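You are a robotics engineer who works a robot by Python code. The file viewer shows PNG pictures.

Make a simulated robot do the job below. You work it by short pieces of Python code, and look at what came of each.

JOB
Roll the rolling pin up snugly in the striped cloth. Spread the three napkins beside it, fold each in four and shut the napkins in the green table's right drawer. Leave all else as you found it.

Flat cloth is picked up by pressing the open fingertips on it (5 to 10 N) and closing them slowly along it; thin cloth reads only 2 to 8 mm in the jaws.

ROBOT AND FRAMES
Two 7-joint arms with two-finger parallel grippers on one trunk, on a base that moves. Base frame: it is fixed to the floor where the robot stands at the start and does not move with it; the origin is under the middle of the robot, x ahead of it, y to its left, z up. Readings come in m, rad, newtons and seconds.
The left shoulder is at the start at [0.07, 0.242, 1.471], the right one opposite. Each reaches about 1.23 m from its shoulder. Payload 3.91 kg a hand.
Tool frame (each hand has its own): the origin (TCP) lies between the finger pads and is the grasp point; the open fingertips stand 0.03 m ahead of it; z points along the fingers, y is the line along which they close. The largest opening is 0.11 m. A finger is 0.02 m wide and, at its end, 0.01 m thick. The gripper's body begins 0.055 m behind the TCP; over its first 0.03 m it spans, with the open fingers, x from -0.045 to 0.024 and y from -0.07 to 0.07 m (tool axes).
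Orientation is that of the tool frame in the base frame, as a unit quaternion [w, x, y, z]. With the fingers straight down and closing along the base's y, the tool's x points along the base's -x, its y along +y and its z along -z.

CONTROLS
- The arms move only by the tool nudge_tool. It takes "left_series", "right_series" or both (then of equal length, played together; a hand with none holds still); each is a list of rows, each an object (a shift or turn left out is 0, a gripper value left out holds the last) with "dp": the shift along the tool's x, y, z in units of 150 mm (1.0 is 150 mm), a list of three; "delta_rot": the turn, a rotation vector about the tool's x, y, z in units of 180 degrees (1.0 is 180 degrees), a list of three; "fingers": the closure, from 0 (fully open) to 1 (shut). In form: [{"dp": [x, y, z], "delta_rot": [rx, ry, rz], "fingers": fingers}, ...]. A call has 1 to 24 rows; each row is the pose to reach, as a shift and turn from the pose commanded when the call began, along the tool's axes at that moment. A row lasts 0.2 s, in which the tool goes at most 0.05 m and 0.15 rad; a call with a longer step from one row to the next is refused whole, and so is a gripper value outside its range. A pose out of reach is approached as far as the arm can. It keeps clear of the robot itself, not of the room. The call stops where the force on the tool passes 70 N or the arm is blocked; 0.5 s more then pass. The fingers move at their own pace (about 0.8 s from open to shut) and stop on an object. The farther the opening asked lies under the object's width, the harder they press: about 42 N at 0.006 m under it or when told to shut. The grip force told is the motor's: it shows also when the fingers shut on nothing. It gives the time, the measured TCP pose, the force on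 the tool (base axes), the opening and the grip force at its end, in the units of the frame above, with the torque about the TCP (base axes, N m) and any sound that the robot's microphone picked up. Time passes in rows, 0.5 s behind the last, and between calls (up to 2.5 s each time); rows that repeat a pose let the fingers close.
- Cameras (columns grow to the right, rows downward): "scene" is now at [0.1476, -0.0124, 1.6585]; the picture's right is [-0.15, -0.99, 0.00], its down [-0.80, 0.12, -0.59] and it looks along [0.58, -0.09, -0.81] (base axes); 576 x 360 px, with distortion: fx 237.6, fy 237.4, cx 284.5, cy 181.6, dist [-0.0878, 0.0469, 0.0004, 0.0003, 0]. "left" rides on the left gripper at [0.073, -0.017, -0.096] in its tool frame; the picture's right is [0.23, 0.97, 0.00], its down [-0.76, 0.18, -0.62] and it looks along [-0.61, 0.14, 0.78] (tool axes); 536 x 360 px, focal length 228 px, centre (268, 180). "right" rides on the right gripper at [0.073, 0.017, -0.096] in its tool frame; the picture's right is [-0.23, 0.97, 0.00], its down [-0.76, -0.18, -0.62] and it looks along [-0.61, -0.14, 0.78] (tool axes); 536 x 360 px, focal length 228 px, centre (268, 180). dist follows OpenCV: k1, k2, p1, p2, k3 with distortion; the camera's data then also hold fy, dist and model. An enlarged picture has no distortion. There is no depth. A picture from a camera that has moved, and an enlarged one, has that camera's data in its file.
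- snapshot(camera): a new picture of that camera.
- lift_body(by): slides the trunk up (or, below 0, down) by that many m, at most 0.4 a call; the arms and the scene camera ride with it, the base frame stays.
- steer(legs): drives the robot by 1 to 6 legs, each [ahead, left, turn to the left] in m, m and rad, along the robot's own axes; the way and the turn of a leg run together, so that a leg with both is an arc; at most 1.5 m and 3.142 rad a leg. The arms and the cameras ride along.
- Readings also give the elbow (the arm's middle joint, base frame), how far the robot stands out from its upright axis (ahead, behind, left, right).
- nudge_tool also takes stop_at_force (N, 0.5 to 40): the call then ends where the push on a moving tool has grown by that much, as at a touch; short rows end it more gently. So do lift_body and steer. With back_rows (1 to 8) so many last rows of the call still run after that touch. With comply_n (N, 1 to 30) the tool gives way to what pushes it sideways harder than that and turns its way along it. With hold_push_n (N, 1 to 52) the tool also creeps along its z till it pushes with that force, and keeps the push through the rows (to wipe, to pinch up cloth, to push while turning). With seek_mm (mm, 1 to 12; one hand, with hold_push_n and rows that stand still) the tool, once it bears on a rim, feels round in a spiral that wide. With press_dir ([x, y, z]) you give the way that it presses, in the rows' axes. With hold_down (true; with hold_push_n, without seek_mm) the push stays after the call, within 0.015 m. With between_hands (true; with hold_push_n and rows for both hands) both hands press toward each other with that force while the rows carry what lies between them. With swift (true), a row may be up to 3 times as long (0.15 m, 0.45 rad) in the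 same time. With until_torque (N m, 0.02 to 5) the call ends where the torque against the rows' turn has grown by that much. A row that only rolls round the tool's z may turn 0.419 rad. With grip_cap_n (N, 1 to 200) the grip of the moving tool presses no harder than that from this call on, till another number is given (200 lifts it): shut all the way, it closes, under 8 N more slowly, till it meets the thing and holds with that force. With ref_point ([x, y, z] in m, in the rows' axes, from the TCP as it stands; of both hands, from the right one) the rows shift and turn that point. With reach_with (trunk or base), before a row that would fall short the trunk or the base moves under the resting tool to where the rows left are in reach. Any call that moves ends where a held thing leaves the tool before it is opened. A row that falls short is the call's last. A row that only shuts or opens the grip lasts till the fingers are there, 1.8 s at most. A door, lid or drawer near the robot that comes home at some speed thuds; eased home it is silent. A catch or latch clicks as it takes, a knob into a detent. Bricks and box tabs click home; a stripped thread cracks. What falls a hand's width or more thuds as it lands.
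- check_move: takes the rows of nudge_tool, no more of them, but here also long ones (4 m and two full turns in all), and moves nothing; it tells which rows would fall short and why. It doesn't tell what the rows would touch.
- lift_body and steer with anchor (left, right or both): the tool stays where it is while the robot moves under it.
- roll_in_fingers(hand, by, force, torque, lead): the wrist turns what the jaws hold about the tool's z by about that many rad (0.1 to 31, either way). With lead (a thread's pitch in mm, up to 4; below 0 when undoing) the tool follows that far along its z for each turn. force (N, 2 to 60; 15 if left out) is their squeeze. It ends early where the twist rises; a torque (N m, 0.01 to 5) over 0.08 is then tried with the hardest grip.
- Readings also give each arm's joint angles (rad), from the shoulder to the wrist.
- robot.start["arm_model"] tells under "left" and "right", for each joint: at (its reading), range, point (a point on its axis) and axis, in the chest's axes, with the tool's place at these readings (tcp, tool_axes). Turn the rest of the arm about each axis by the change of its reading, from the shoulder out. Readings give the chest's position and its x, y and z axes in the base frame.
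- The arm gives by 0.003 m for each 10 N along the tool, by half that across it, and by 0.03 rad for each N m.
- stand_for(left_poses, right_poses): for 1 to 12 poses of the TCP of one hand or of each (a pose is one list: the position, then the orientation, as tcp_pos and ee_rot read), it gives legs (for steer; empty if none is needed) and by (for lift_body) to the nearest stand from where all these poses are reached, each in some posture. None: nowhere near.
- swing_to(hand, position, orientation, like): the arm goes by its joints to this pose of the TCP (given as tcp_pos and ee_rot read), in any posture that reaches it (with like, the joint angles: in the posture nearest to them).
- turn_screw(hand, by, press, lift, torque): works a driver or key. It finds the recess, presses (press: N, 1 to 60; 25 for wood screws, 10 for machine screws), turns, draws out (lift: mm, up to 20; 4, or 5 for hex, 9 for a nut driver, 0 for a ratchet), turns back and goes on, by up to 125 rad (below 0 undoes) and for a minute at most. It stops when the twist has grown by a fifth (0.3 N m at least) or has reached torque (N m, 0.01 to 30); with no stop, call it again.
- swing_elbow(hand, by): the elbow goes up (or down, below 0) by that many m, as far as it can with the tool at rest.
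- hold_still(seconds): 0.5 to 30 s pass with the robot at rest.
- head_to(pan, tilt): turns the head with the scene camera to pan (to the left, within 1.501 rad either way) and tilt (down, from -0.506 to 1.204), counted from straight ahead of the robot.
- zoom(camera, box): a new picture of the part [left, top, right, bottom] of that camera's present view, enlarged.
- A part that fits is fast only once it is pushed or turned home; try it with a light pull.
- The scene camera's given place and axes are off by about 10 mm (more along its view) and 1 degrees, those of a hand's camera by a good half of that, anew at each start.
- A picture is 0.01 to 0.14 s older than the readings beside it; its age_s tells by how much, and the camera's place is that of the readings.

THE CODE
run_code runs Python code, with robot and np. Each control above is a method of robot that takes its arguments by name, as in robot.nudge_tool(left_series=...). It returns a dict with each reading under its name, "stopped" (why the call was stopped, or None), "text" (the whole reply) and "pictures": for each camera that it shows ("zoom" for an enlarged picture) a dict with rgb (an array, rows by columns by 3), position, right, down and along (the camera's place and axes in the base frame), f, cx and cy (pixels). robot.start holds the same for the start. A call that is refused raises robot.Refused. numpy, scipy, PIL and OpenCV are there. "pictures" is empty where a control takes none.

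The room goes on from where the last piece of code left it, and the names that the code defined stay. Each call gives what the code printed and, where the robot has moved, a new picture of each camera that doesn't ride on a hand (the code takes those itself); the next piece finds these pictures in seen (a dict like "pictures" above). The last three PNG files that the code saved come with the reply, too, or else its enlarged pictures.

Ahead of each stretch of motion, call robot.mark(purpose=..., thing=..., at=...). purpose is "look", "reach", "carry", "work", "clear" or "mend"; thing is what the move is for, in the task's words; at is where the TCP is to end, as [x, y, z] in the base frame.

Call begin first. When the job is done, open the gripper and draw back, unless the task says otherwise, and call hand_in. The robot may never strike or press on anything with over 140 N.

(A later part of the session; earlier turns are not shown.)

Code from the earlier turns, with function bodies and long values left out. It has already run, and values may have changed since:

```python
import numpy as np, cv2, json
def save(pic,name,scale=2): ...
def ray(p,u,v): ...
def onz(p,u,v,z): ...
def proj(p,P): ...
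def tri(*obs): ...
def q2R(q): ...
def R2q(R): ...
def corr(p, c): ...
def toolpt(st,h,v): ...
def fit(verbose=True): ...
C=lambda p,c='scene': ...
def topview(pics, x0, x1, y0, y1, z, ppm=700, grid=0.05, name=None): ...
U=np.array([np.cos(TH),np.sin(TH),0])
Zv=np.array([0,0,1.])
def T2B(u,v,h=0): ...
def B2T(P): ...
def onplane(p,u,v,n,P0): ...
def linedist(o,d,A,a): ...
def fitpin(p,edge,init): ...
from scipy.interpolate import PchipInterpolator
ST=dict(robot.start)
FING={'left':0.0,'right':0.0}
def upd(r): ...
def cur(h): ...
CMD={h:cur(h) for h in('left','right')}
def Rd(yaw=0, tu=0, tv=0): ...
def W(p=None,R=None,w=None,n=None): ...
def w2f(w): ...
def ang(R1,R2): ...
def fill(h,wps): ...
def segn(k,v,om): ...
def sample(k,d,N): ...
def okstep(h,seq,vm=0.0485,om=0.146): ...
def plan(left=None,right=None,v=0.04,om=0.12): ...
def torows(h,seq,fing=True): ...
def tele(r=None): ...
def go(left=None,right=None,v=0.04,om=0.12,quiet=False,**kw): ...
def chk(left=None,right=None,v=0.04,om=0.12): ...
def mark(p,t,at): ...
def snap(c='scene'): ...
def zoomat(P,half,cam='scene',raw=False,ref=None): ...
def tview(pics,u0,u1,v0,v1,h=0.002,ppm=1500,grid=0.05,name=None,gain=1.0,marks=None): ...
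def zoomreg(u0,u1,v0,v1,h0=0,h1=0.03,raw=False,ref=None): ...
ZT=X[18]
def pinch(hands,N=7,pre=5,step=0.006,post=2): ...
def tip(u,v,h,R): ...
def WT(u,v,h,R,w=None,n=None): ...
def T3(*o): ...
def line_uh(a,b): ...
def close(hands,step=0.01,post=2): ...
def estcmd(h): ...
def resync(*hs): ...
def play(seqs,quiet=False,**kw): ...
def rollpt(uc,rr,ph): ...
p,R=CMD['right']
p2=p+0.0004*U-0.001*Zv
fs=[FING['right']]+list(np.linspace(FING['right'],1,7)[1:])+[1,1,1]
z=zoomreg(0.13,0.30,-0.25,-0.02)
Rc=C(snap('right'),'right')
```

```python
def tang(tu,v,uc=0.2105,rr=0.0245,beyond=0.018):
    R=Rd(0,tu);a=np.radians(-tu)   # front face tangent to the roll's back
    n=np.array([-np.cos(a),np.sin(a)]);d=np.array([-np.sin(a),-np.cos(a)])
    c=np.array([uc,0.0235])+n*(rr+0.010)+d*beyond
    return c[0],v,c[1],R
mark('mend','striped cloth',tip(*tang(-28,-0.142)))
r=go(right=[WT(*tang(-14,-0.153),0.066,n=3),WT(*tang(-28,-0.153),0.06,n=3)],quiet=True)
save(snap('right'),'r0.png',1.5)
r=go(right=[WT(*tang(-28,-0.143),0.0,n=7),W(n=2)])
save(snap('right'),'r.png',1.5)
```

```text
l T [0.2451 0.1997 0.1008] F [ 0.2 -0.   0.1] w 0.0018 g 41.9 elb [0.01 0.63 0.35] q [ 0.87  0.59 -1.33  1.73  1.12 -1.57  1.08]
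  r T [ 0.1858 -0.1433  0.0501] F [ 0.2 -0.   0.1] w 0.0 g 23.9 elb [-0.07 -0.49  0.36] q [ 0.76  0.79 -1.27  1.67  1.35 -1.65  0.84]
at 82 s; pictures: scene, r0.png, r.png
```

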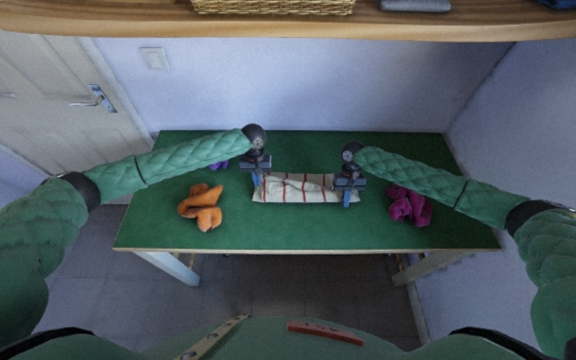

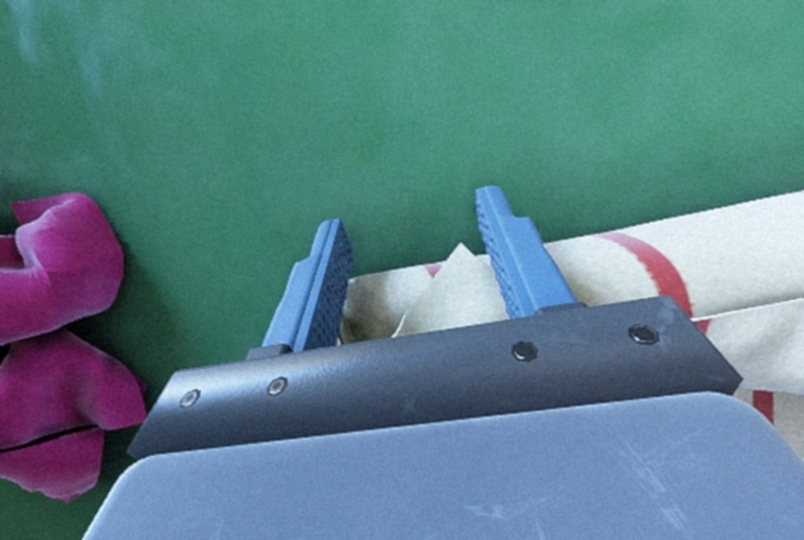

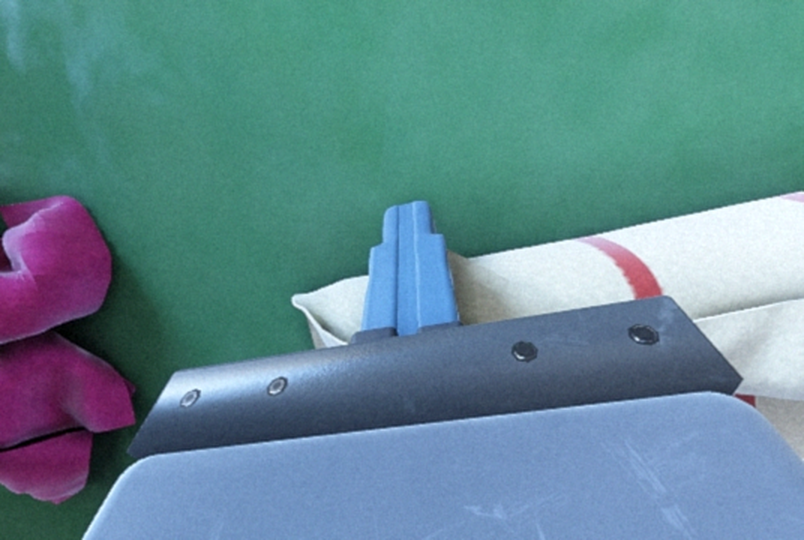

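```python
z=zoomreg(0.13,0.30,-0.25,-0.02);save(z,'a.png')
save(snap('left'),'l.png',1.5)
```

```text
at 82 s; pictures: a.png, l.png
```

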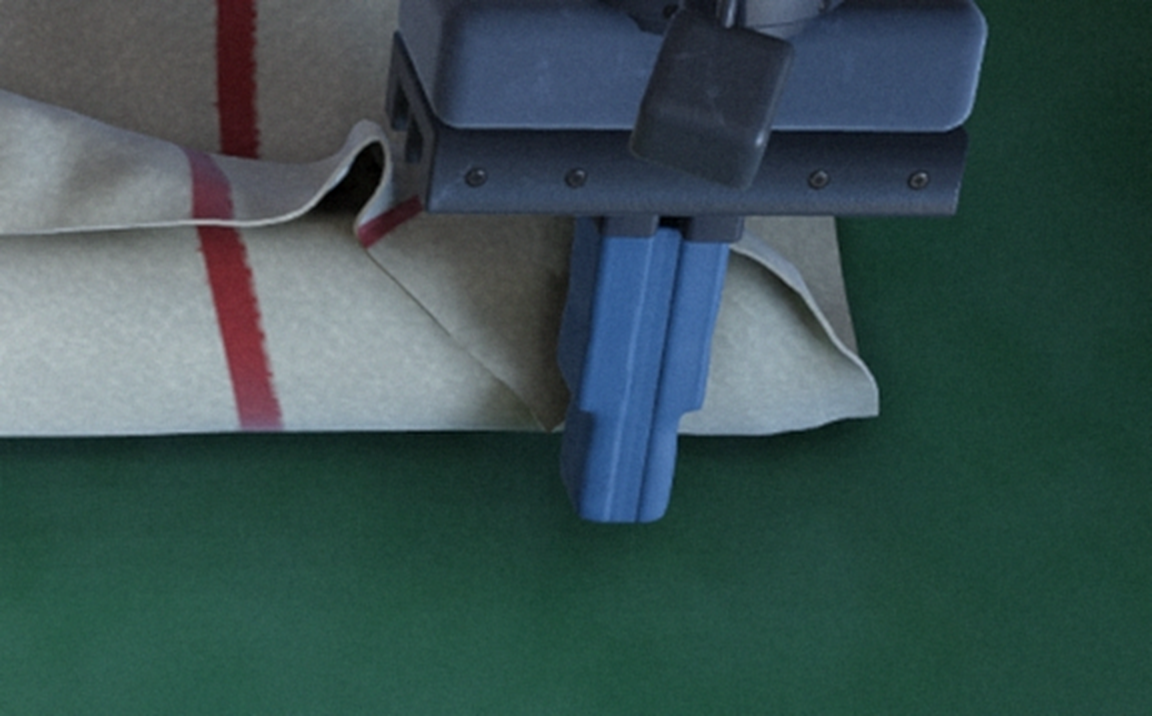

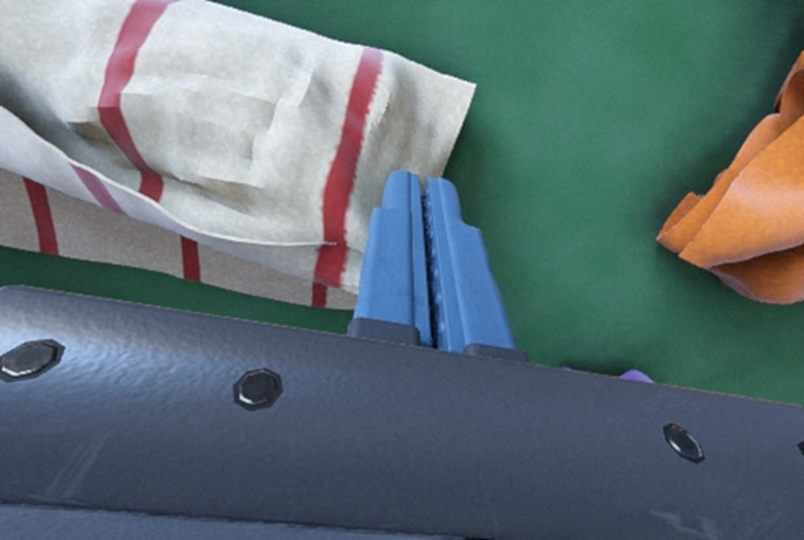

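```python
mark('mend','striped cloth',tip(0.205,-0.155,0.10,Rd(70)))
r=go(right=[WT(0.165,-0.143,0.05,Rd(5,-20),0.01,n=2),WT(0.175,-0.15,0.10,Rd(30,-8),0.04,n=4),WT(0.205,-0.155,0.105,Rd(70),0.055,n=6)])
z=zoomreg(0.13,0.30,-0.25,-0.02);save(z,'a.png')
Rc=C(snap('right'),'right');save(Rc,'r.png',2)
```

```text
l T [0.2451 0.1997 0.1008] F [ 0.2 -0.1  0.2] w 0.0018 g 41.9 elb [0.01 0.63 0.35] q [ 0.87  0.59 -1.32  1.73  1.13 -1.57  1.08]
  r T [ 0.2044 -0.1553  0.1352] F [-0.  -0.2  0.2] w 0.0551 g 0.1 elb [-0.09 -0.55  0.44] q [ 0.88  0.96 -1.36  1.97  1.06 -1.39 -0.2 ]
at 85 s; pictures: scene, a.png, r.png
```

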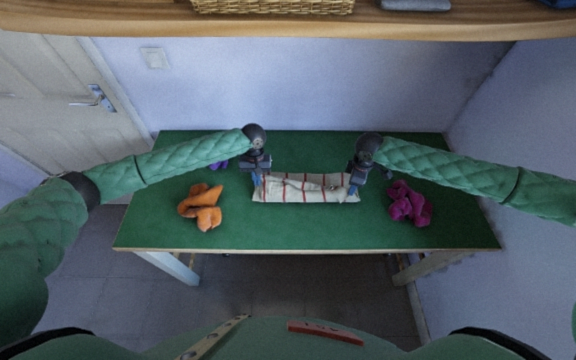

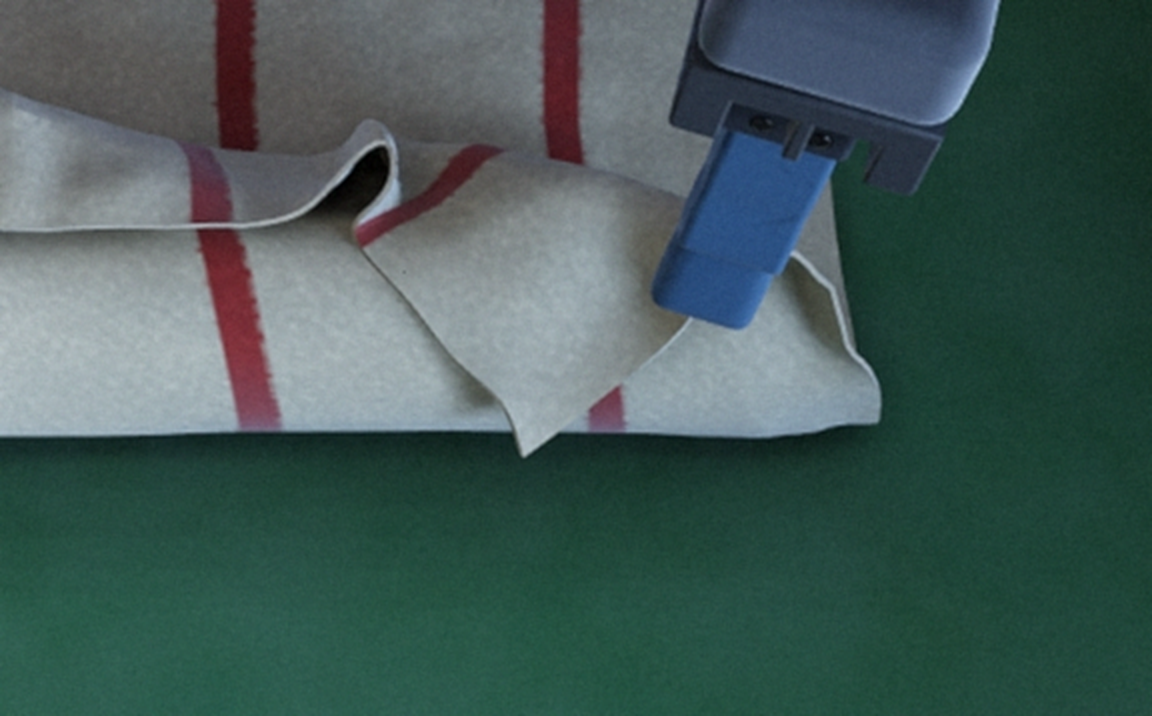

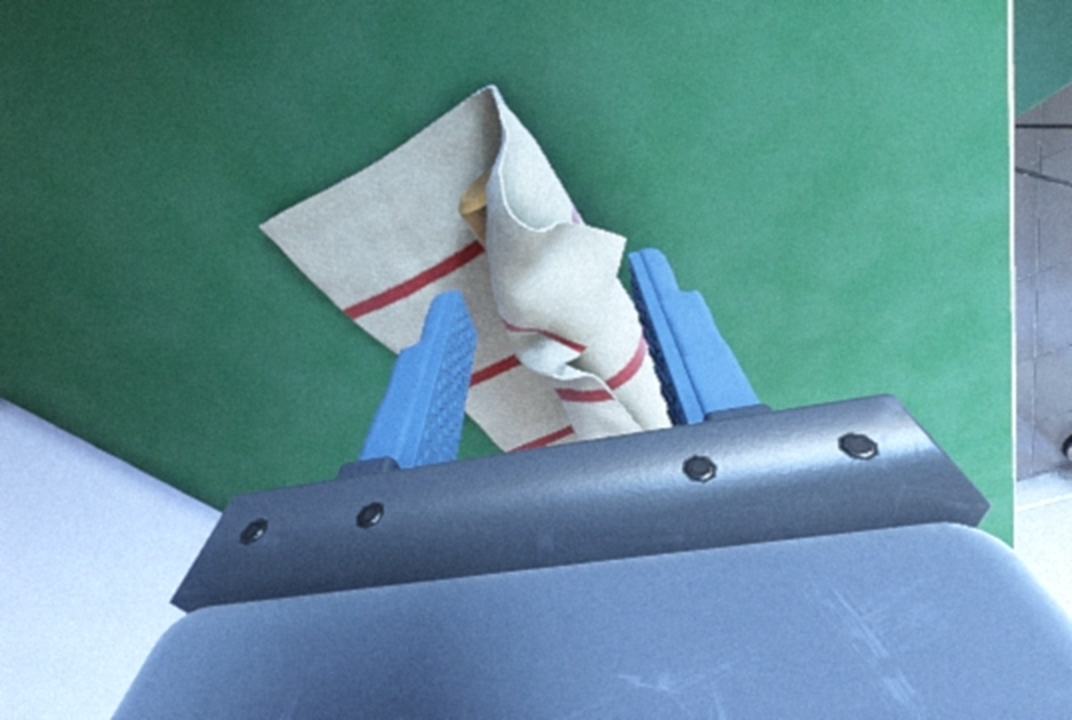

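```python
def densify(pts,n=300):
    pts=np.array(pts,float);s=np.concatenate([[0],np.cumsum(np.linalg.norm(np.diff(pts,axis=0),axis=1))])
    return PchipInterpolator(s,pts)(np.linspace(0,s[-1],n))
def curve3(pa,ca,pb,cb):
    cbd=densify(cb)
    for a in ca:
        res=[tri((pa,*a),(pb,*b)) for b in cbd];e=np.array([r[1][0] for r in res])
        loc=[i for i in range(len(e)) if e[i]<0.0007 and e[i]<=e[max(i-4,0):i+5].min()]
        out=[];last=-99
        for i in loc:
            if i-last>8: out.append(np.round(B2T(res[i][0]),3))
            last=i
        print(np.array(a)*2,out)
print('corner',T3((z,262,229),(Rc,313.5,119.5)))
curve3(Rc,np.array([(590,226),(560,222),(535,230),(512,215),(498,180),(500,120)])/2,z,np.array([(524,458),(620,385),(690,318),(740,268),(795,255),(835,295),(855,350),(880,400)])/2)
print('stripe end',T3((z,181,121),(Rc,292,175)))
print('rear',B2T(onz(z,150,216,ZT+0.024)))
```

```text
corner (array([ 0.1779, -0.1228,  0.0305]), [0.0008, 0.0008])
[590. 226.] [array([ 0.188, -0.143,  0.043]), array([ 0.18 , -0.169,  0.106])]
[560. 222.] [array([ 0.197, -0.154,  0.05 ]), array([ 0.189, -0.171,  0.095])]
[535. 230.] [array([ 0.203, -0.164,  0.067])]
[512. 215.] [array([ 0.212, -0.169,  0.052])]
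[498. 180.] [array([ 0.237, -0.158, -0.069]), array([ 0.233, -0.162, -0.049]), array([ 0.206, -0.186,  0.062])]
[500. 120.] [array([ 0.197, -0.199,  0.04 ])]
stripe end (array([ 0.2227, -0.0889,  0.0488]), [0.0009, 0.0009])
rear [ 0.187  -0.0756  0.024 ]
at 85 s; pictures: none, as the robot has not moved
```

```python
mark('mend','striped cloth',tip(0.214,-0.153,0.049,Rd(72)))
r=go(right=[WT(0.214,-0.153,0.049,Rd(72),0.055,n=5)],quiet=True)
save(snap('right'),'r0.png',1.5)
r=close(['right'],step=0.008,post=3)
save(snap('right'),'r.png',1.5)
```

```text
l T [0.2451 0.1997 0.1008] F [ 0.3 -0.1  0.3] w 0.0018 g 42.3 elb [0.01 0.63 0.35] q [ 0.87  0.59 -1.32  1.73  1.13 -1.57  1.08]
  r T [ 0.2137 -0.153   0.0805] F [ 0.2 -0.   0.7] w 0.0025 g 39.6 elb [-0.09 -0.54  0.42] q [ 0.84  0.92 -1.39  1.88  1.02 -1.32 -0.26]
at 90 s; pictures: scene, r0.png, r.png
```

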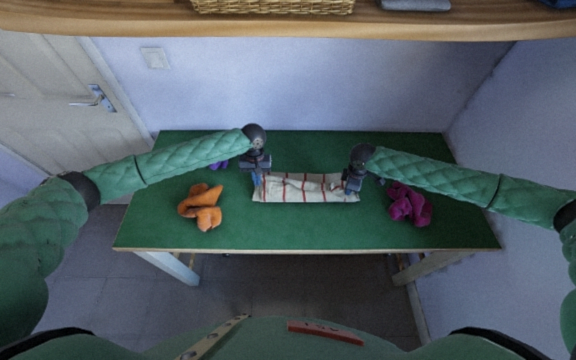

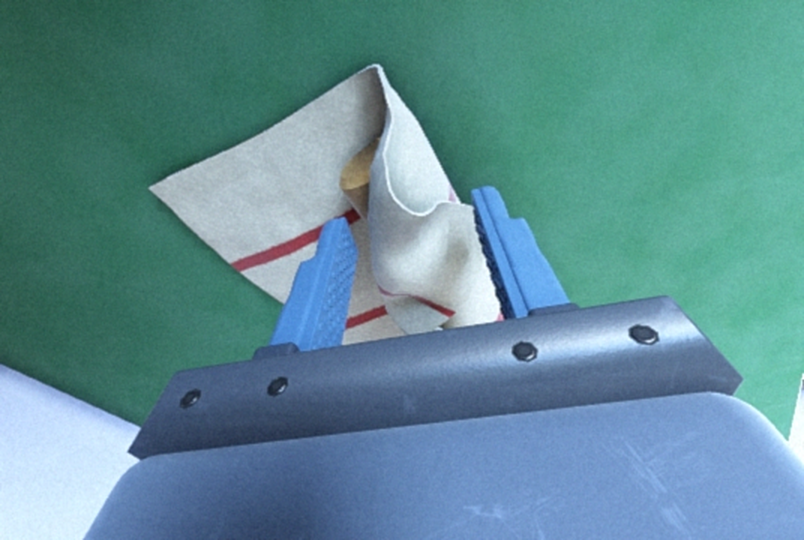

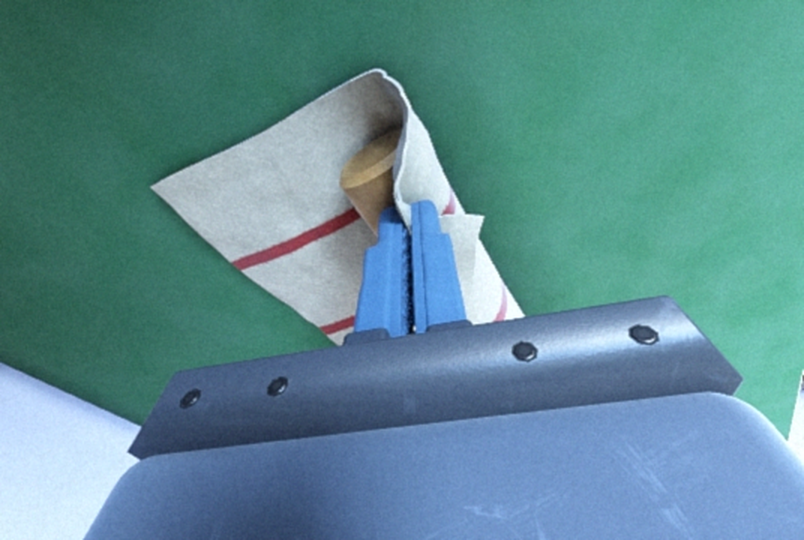

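```python
mark('mend','striped cloth',tip(0.245,-0.205,0.06,Rd(-15)))
r=go(right=[WT(0.22,-0.17,0.078,Rd(50),n=4),WT(0.238,-0.195,0.075,Rd(10),n=6),WT(0.246,-0.205,0.06,Rd(-15),n=4)],
     left=[WT(0.24,0.20,0.072,Rd(0,-10),n=4),WT(0.244,0.203,0.066,Rd(0,-15),n=6),WT(0.25,0.205,0.055,Rd(0,-20),n=4)])
z=zoomreg(0.12,0.36,-0.26,0.27);save(z,'a.png')
Rc=C(snap('right'),'right');save(Rc,'r.png',1.5)
```

```text
l T [0.2589 0.199  0.0829] F [  0.1 -19.4  -0.5] w 0.0018 g 41.6 elb [0.02 0.6  0.35] q [ 0.87  0.54 -1.31  1.58  1.26 -1.63  0.98]
  r T [ 0.2453 -0.1978  0.09  ] F [ 0.2 20.5  1. ] w 0.0032 g 41.9 elb [-0.12 -0.54  0.39] q [ 0.71  0.92 -1.16  1.82  1.03 -1.38  1.08]
at 94 s; pictures: scene, a.png, r.png
```

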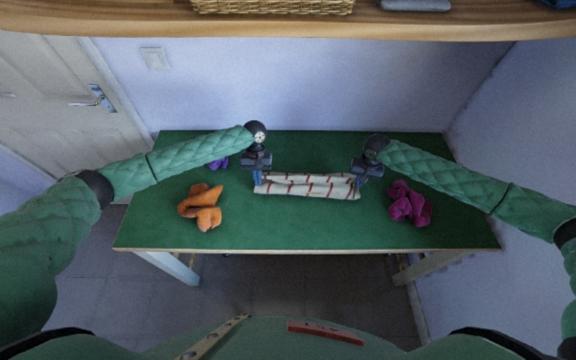

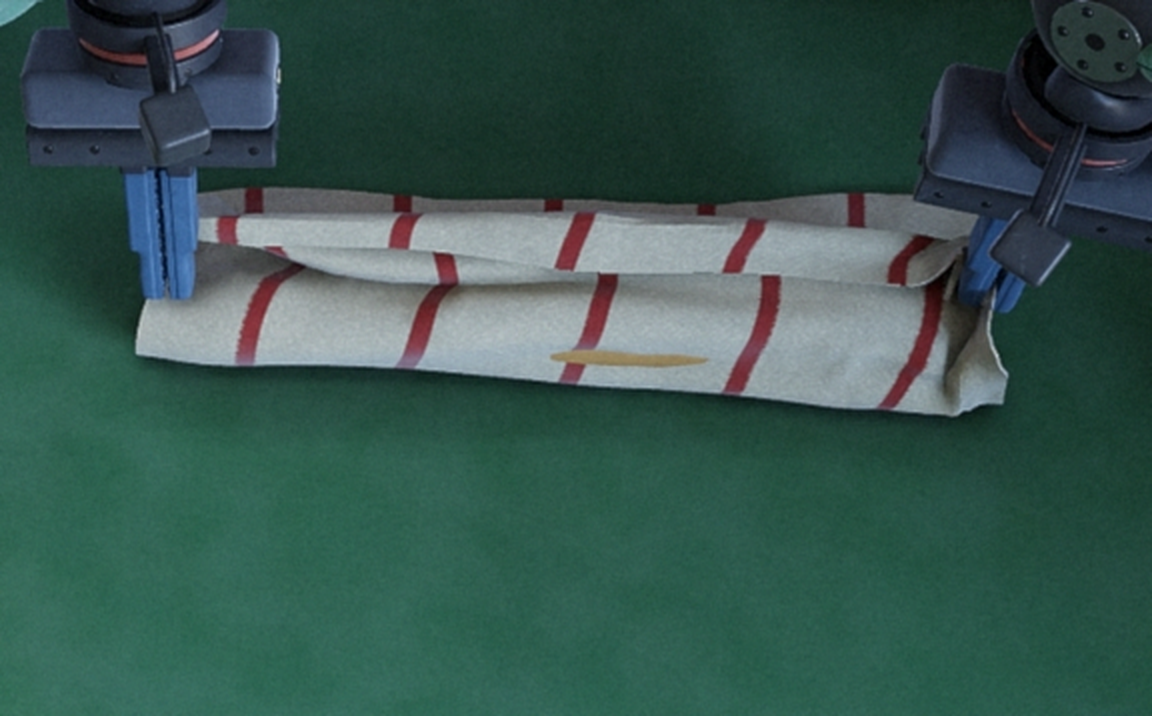

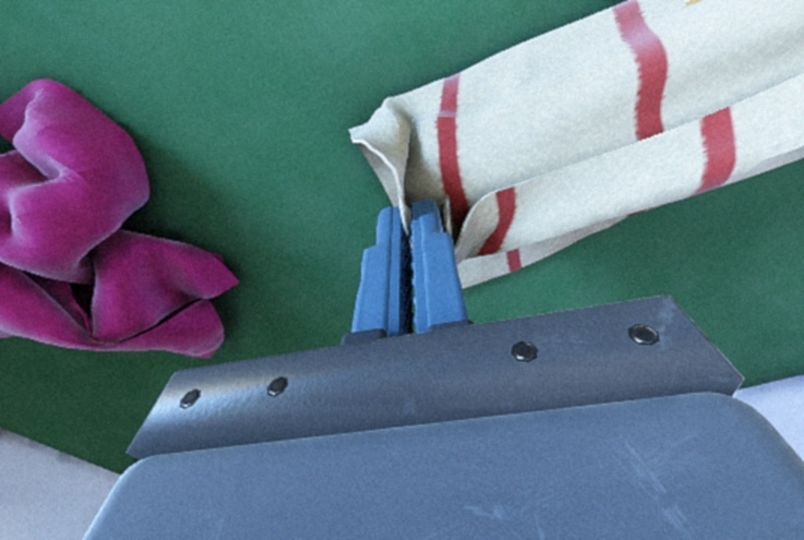

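```python
resync()
mark('mend','striped cloth',tip(0.246,-0.185,0.06,Rd(-15)))
r=go(right=[WT(0.246,-0.184,0.06,Rd(-15),n=4)],left=[WT(0.25,0.196,0.055,Rd(0,-20),n=4)])
z=zoomreg(0.12,0.38,-0.26,0.27);save(z,'a.png')
tview([z],0.12,0.40,-0.27,0.27,h=0.024,ppm=2000,name='top.png')
Lc=C(snap('left'),'left');save(Lc,'l.png',1.5)
```

```text
l T [0.2618 0.197  0.0825] F [ 0.2 -7.9 -0.2] w 0.0018 g 42.2 elb [0.02 0.6  0.35] q [ 0.87  0.53 -1.31  1.57  1.26 -1.64  1.  ]
  r T [ 0.2468 -0.1859  0.0895] F [0.2 7.9 0.3] w 0.0025 g 40.2 elb [-0.11 -0.53  0.38] q [ 0.72  0.9  -1.17  1.82  0.99 -1.42  1.14]
at 95 s; pictures: scene, a.png, top.png, l.png
```

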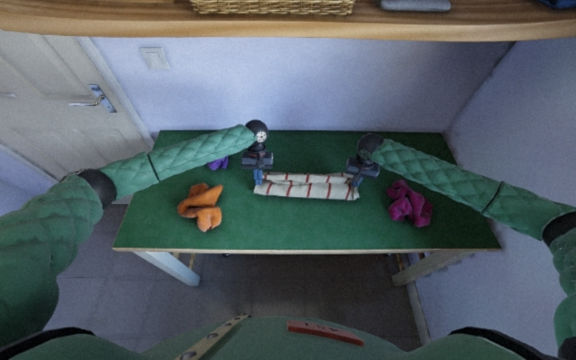

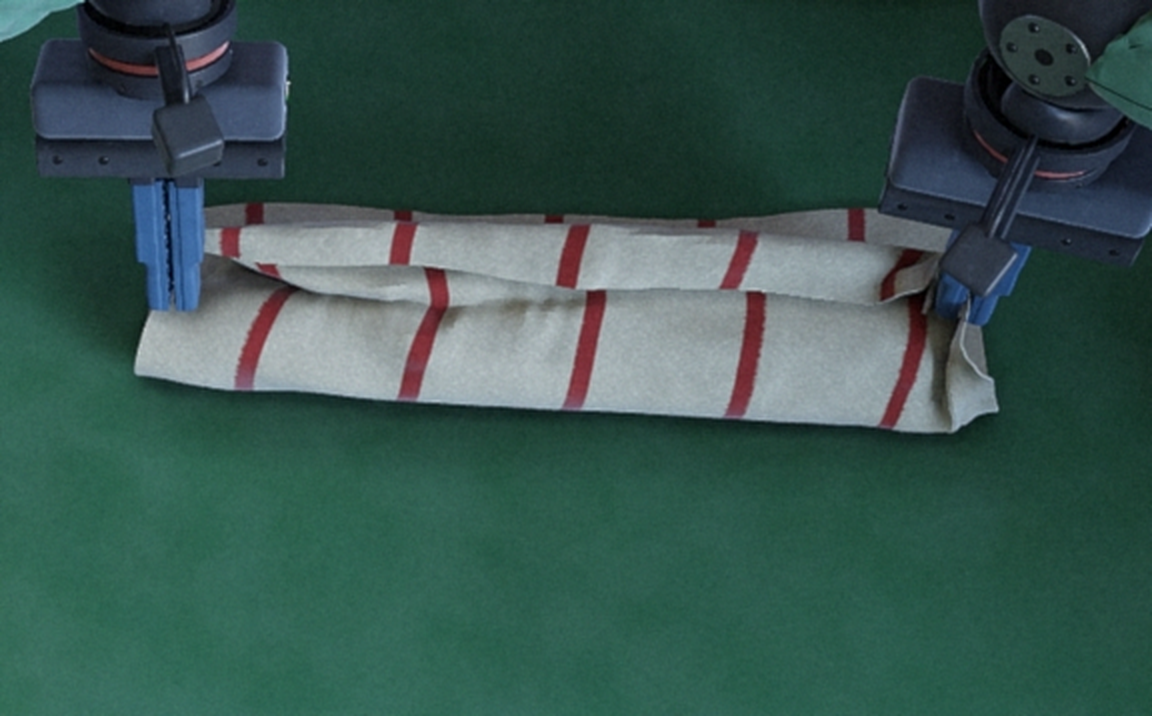

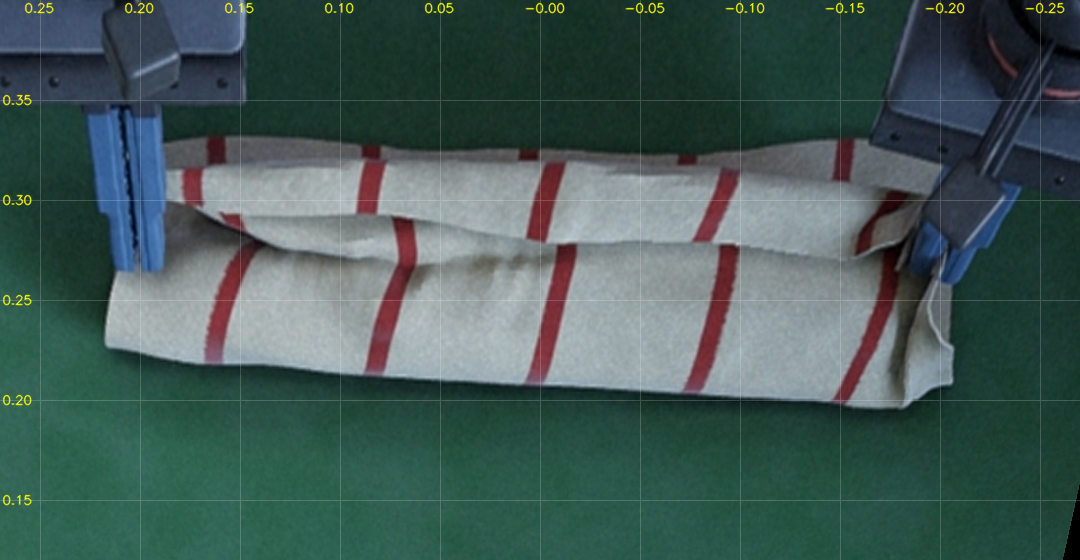

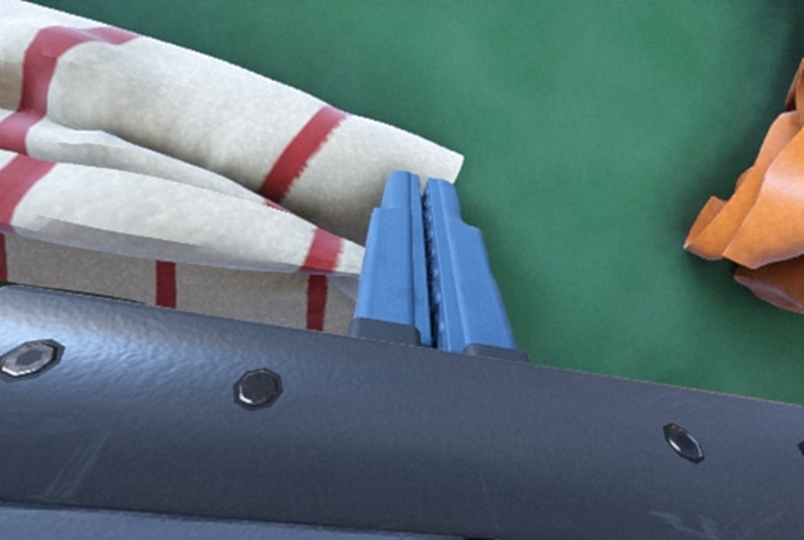

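```python
mark('mend','striped cloth',tip(0.30,-0.17,0.032,Rd(0,-30)))
r=go(right=[WT(0.265,-0.172,0.058,Rd(-5,-12),n=4),WT(0.30,-0.17,0.032,Rd(0,-30),n=7)],left=[WT(0.285,0.196,0.05,Rd(0,-27),n=4),WT(0.325,0.197,0.018,Rd(0,-35),n=7)])
z=zoomreg(0.14,0.42,-0.26,0.27)
tview([z],0.14,0.42,-0.27,0.27,h=0.024,ppm=2000,name='top.png')
Lc=C(snap('left'),'left');save(Lc,'l.png',1.5);Rc=C(snap('right'),'right');save(Rc,'r.png',1.5)
```

```text
l T [0.3424 0.1985 0.042 ] F [ 0.1 -0.1  0.5] w 0.0018 g 42.0 elb [0.07 0.5  0.34] q [ 0.92  0.34 -1.3   1.11  1.41 -1.78  0.75]
  r T [ 0.3154 -0.1712  0.0583] F [0.6 0.3 0.2] w 0.0025 g 39.7 elb [-0.01 -0.43  0.37] q [ 0.86  0.65 -1.22  1.34  1.35 -1.75  0.64]
at 98 s; pictures: scene, top.png, l.png, r.png
```

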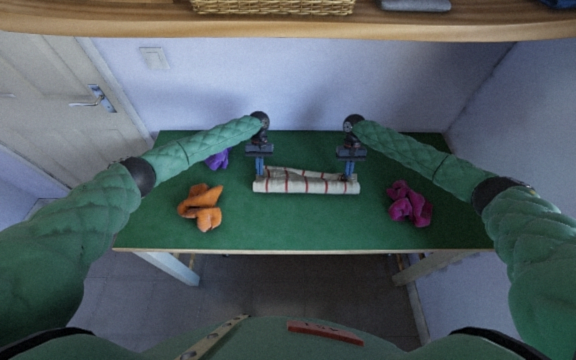

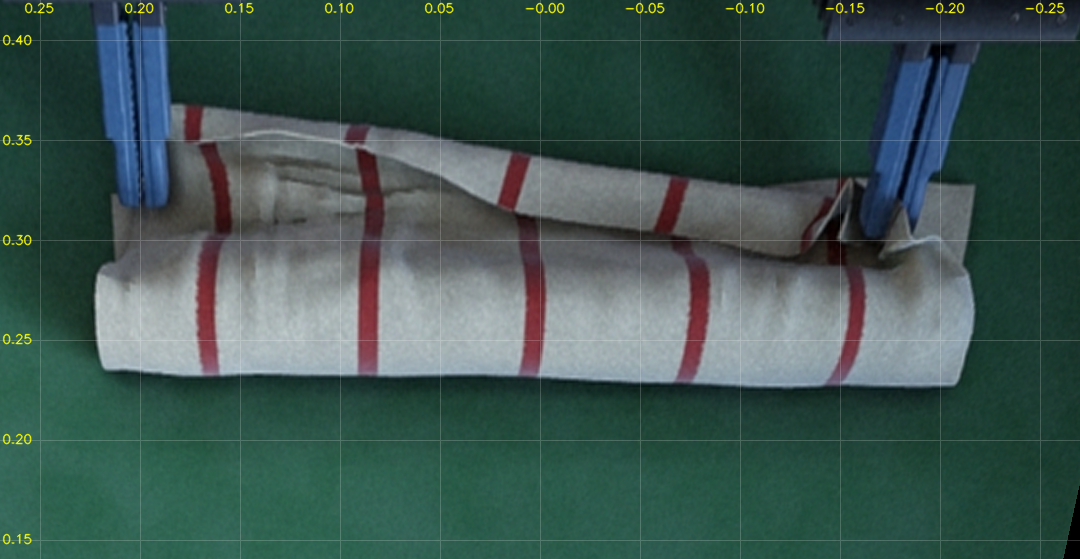

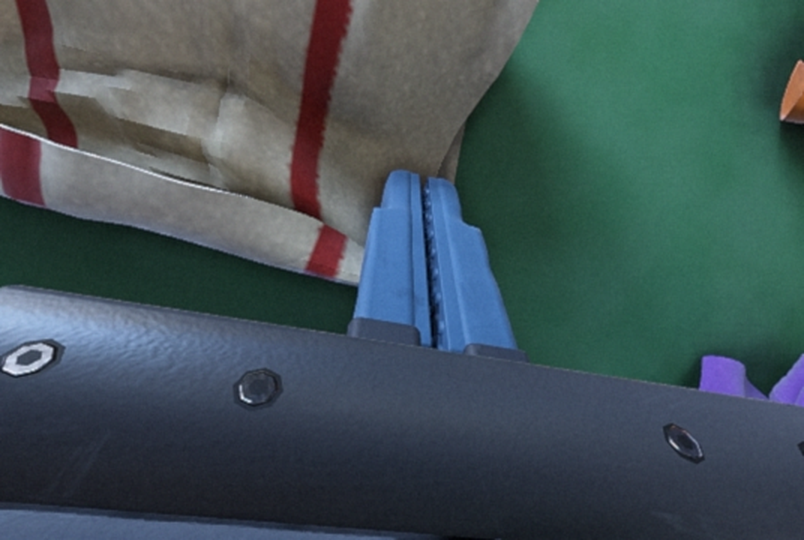

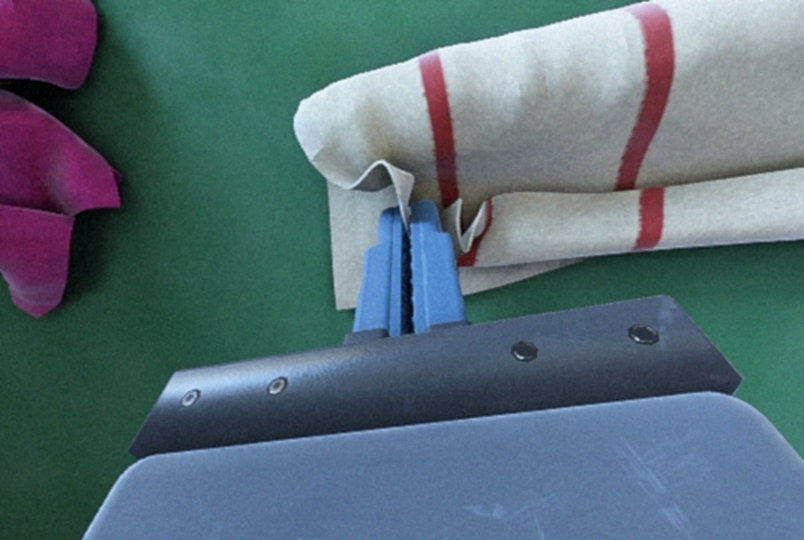

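```python
mark('clear','striped cloth',tip(0.34,-0.19,0.09,Rd(0,-15)))
r=go(right=[WT(0.302,-0.176,0.032,Rd(0,-30),0.016,n=3),WT(0.345,-0.20,0.055,Rd(0,-28),0.03,n=4),WT(0.335,-0.17,0.10,Rd(0,-10),0.06,n=4)],
     left=[WT(0.327,0.20,0.018,Rd(0,-35),0.016,n=3),WT(0.365,0.215,0.045,Rd(0,-30),0.03,n=4),WT(0.345,0.18,0.10,Rd(0,-10),0.06,n=4)])
z=zoomreg(0.14,0.42,-0.26,0.27)
tview([z],0.14,0.42,-0.27,0.27,h=0.024,ppm=2000,name='top.png')
Lc=C(snap('left'),'left');save(Lc,'l.png',1.5);Rc=C(snap('right'),'right');save(Rc,'r.png',1.5)
```

```text
l T [0.3501 0.1795 0.1295] F [ 0.1 -0.   0.3] w 0.0594 g 0.1 elb [0.06 0.57 0.38] q [ 0.97  0.48 -1.3   1.49  1.18 -1.6   0.97]
  r T [ 0.3405 -0.17    0.1292] F [0.  0.1 0.3] w 0.0598 g 0.0 elb [-0.02 -0.48  0.4 ] q [ 0.89  0.76 -1.19  1.57  1.2  -1.58  0.74]
at 101 s; pictures: scene, top.png, l.png, r.png
```

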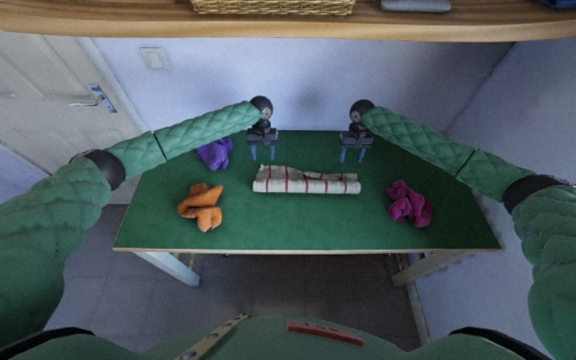

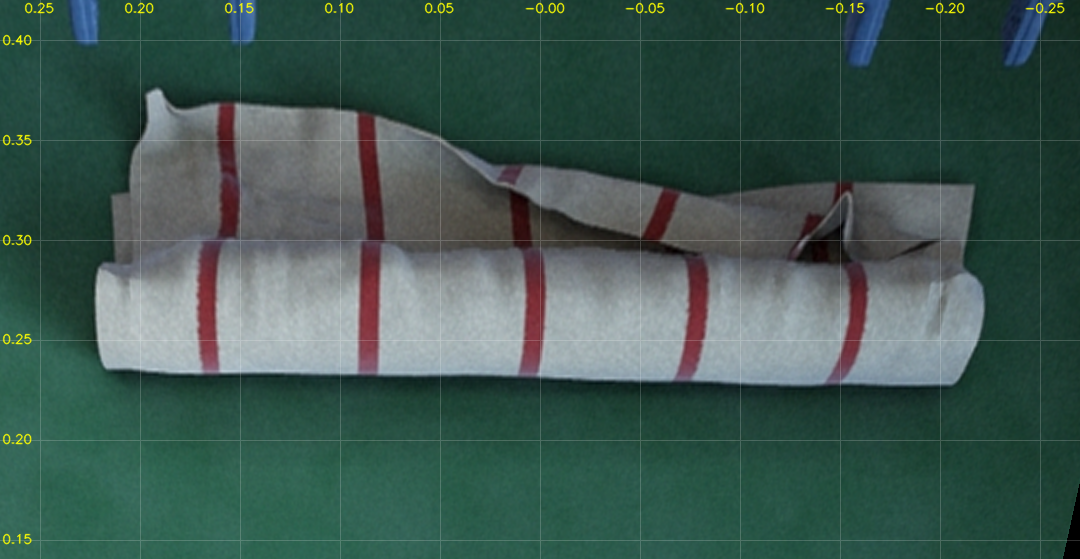

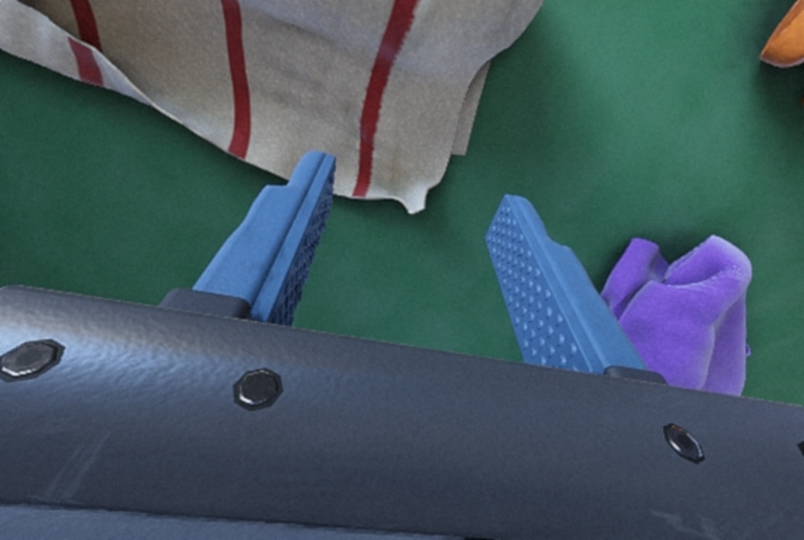

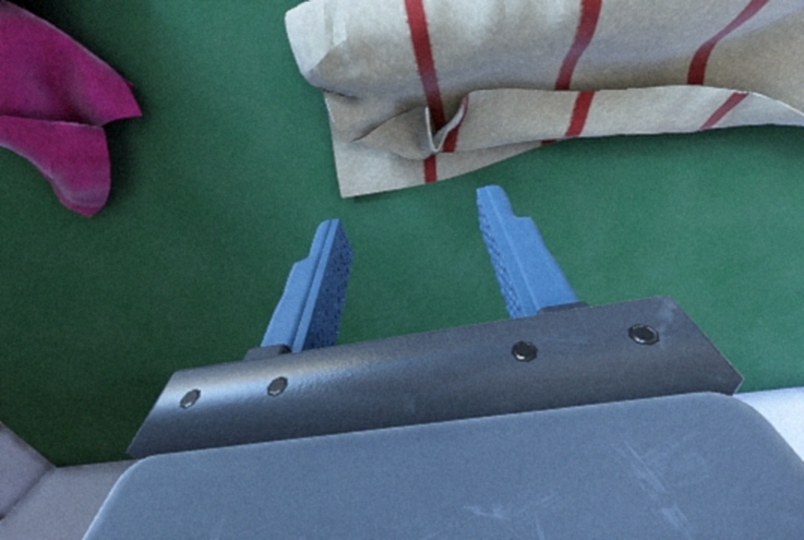

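```python
za=zoomreg(0.27,0.35,-0.22,-0.08,0,0.04);save(za,'a.png',1.5)
zr=C(robot.zoom(camera='right',box=[210,30,350,125])['pictures']['zoom'],'right');save(zr,'r.png',1.5)
```

```text
at 101 s; pictures: a.png, r.png
```

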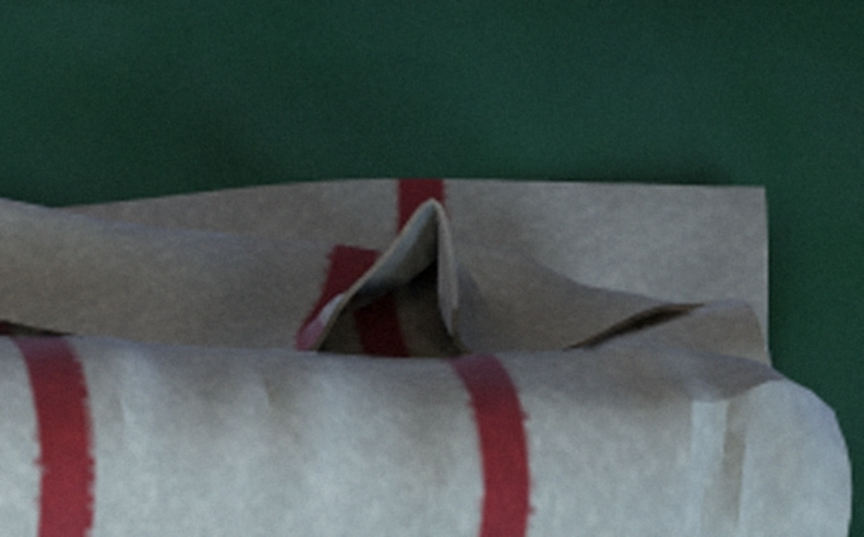

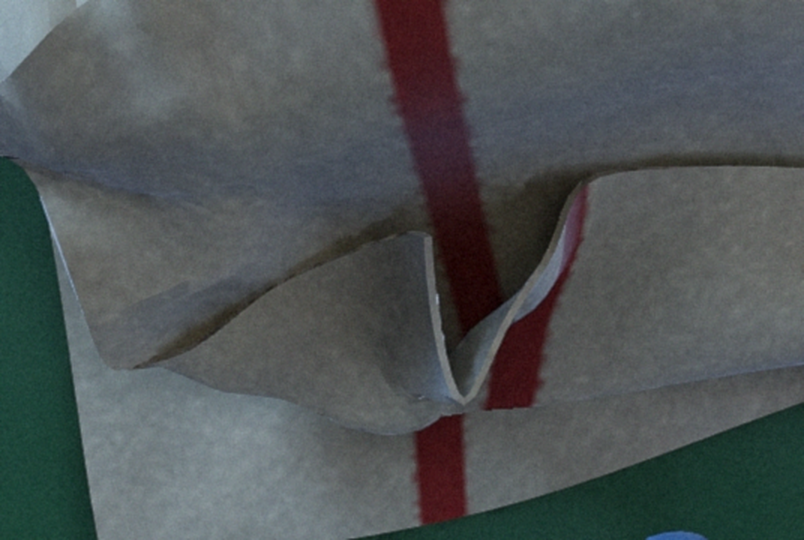

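```python
A,e=T3((za,435/1.5,200/1.5),(zr,463/1.5,402/1.5));print(A,e)
print('stripe end',T3((za,305/1.5,350/1.5),(zr,585/1.5,183/1.5)))
print('fold',T3((za,700/1.5,303/1.5),(zr,135/1.5,367/1.5)))
print('corner',B2T(onz(zr,430/1.5,236/1.5,ZT+0.01)))
```

```text
[ 0.3209 -0.1535  0.0273] [0.0002, 0.0002]
stripe end (array([ 0.2956, -0.1287,  0.014 ]), [0.0, 0.0])
fold (array([ 0.3052, -0.2046,  0.0162]), [0.0009, 0.0009])
corner [ 0.2976 -0.1536  0.01  ]
at 101 s; pictures: none, as the robot has not moved
```

```python
mark('mend','striped cloth',tip(0.316,-0.152,0.011,Rd(0,0)))
r=go(right=[WT(0.318,-0.153,0.05,Rd(0,0),0.035,n=4),WT(0.316,-0.152,0.011,Rd(0,0),n=4)],quiet=True)
r=close(['right'],step=0.01,post=3)
if ST['right_gripper_width']>0.0008:
    mark('mend','striped cloth',tip(0.368,-0.187,0.008,Rd(0,-35)))
    r=go(right=[WT(0.335,-0.168,0.028,Rd(0,-18),n=4),WT(0.366,-0.187,0.010,Rd(0,-38),n=5)])
z=zoomreg(0.14,0.42,-0.26,0.27)
tview([z],0.14,0.42,-0.27,0.27,h=0.024,ppm=2000,name='top.png')
Rc=C(snap('right'),'right');save(Rc,'r.png',1.5)
```

```text
l T [0.3496 0.1793 0.1299] F [0.2 0.1 0.3] w 0.0594 g 0.1 elb [0.06 0.57 0.38] q [ 0.97  0.48 -1.3   1.49  1.18 -1.6   0.97]
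  r T [ 0.3162 -0.1521  0.0412] F [0.2 0.1 0.4] w 0.0029 g 28.4 elb [-0.05 -0.48  0.36] q [ 0.78  0.76 -1.24  1.6   0.99 -1.35  0.81]
  l T [0.3493 0.1797 0.1302] F [0.1 0.1 0.5] w 0.0594 g 0.1 elb [0.06 0.57 0.38] q [ 0.97  0.48 -1.3   1.5   1.18 -1.6   0.97]
  r T [ 0.3848 -0.1868  0.0344] F [0.1 0.8 0.3] w 0.0029 g 28.1 elb [ 0.05 -0.35  0.37] q [ 0.94  0.48 -1.24  0.94  1.37 -1.85  0.43]
at 108 s; pictures: scene, top.png, r.png
```

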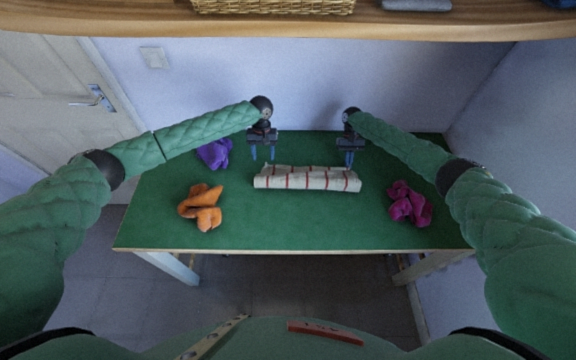

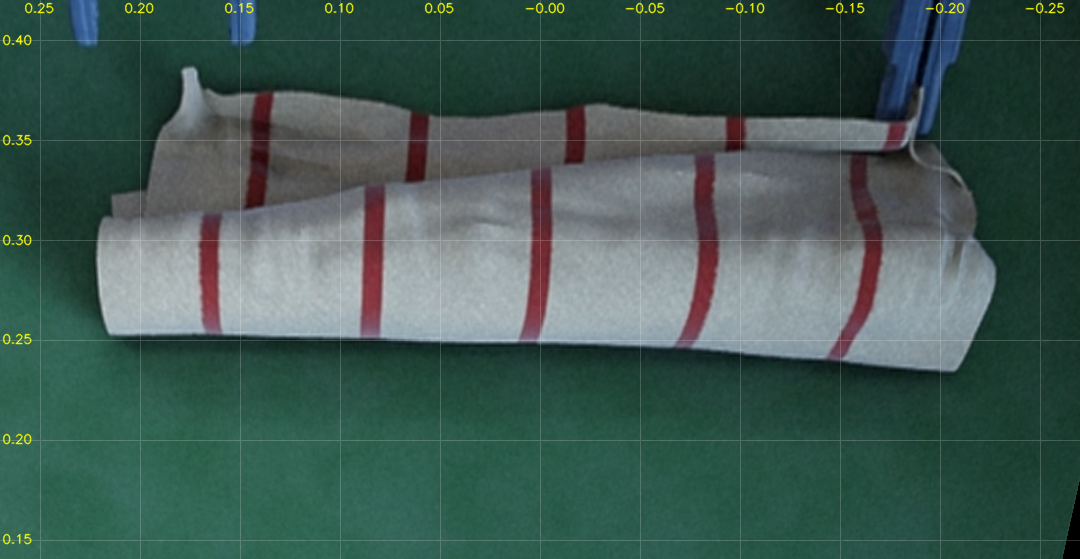

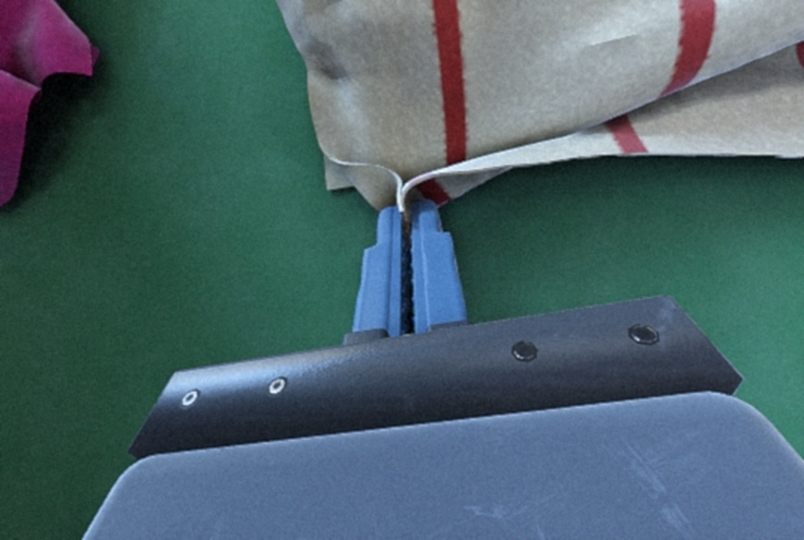

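```python
mark('mend','striped cloth',tip(0.295,-0.10,0.075,Rd()))
r=go(right=[WT(0.367,-0.187,0.011,Rd(0,-38),0.02,n=3),WT(0.40,-0.195,0.035,Rd(0,-32),0.035,n=3),WT(0.37,-0.16,0.09,Rd(0,-15),0.05,n=4),WT(0.297,-0.10,0.08,Rd(),0.06,n=5)],
     left=[WT(0.34,0.17,0.10,Rd(0,-9),n=3),WT(0.33,0.15,0.097,Rd(0,-6),n=3),WT(0.31,0.12,0.09,Rd(0,-2),n=4),WT(0.30,0.10,0.08,Rd(),0.06,n=5)])
def rollview(u0=0.12,u1=0.42,h=0.024):
    z=zoomreg(u0,u1,-0.26,0.27)
    raw=tview([z],u0,u1,-0.27,0.27,h=h,ppm=2000,name='top.png').astype(float)
    m=cv2.blur((raw[...,0]/(raw[...,1]+1)),(9,3))>0.8
    out=[]
    for v in (0.15,0.10,0.05,0,-0.05,-0.10,-0.15):
        c=int((0.27-v)*2000);rows=np.where(m[:,c])[0]
        out.append(round(u1-rows.max()/2000,4) if len(rows) else None)
    print('rear silhouette',out);return z,out
z,sil=rollview()
Lc=C(snap('left'),'left');save(Lc,'l.png',1.5);Rc=C(snap('right'),'right');save(Rc,'r.png',1.5)
```

```text
l T [0.3005 0.0995 0.1098] F [0.  0.1 0.4] w 0.0594 g 0.0 elb [0.06 0.54 0.35] q [ 0.93  0.42 -1.36  1.61  0.98 -1.52  1.16]
  r T [ 0.2962 -0.0994  0.1096] F [0.2 0.2 0.1] w 0.0587 g 0.0 elb [-0.04 -0.47  0.38] q [ 0.84  0.75 -1.24  1.74  1.01 -1.47  0.93]
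rear silhouette [np.float64(0.2465), np.float64(0.2445), np.float64(0.2415), np.float64(0.239), np.float64(0.2375), np.float64(0.2355), np.float64(0.2315)]
at 111 s; pictures: scene, top.png, l.png, r.png
```

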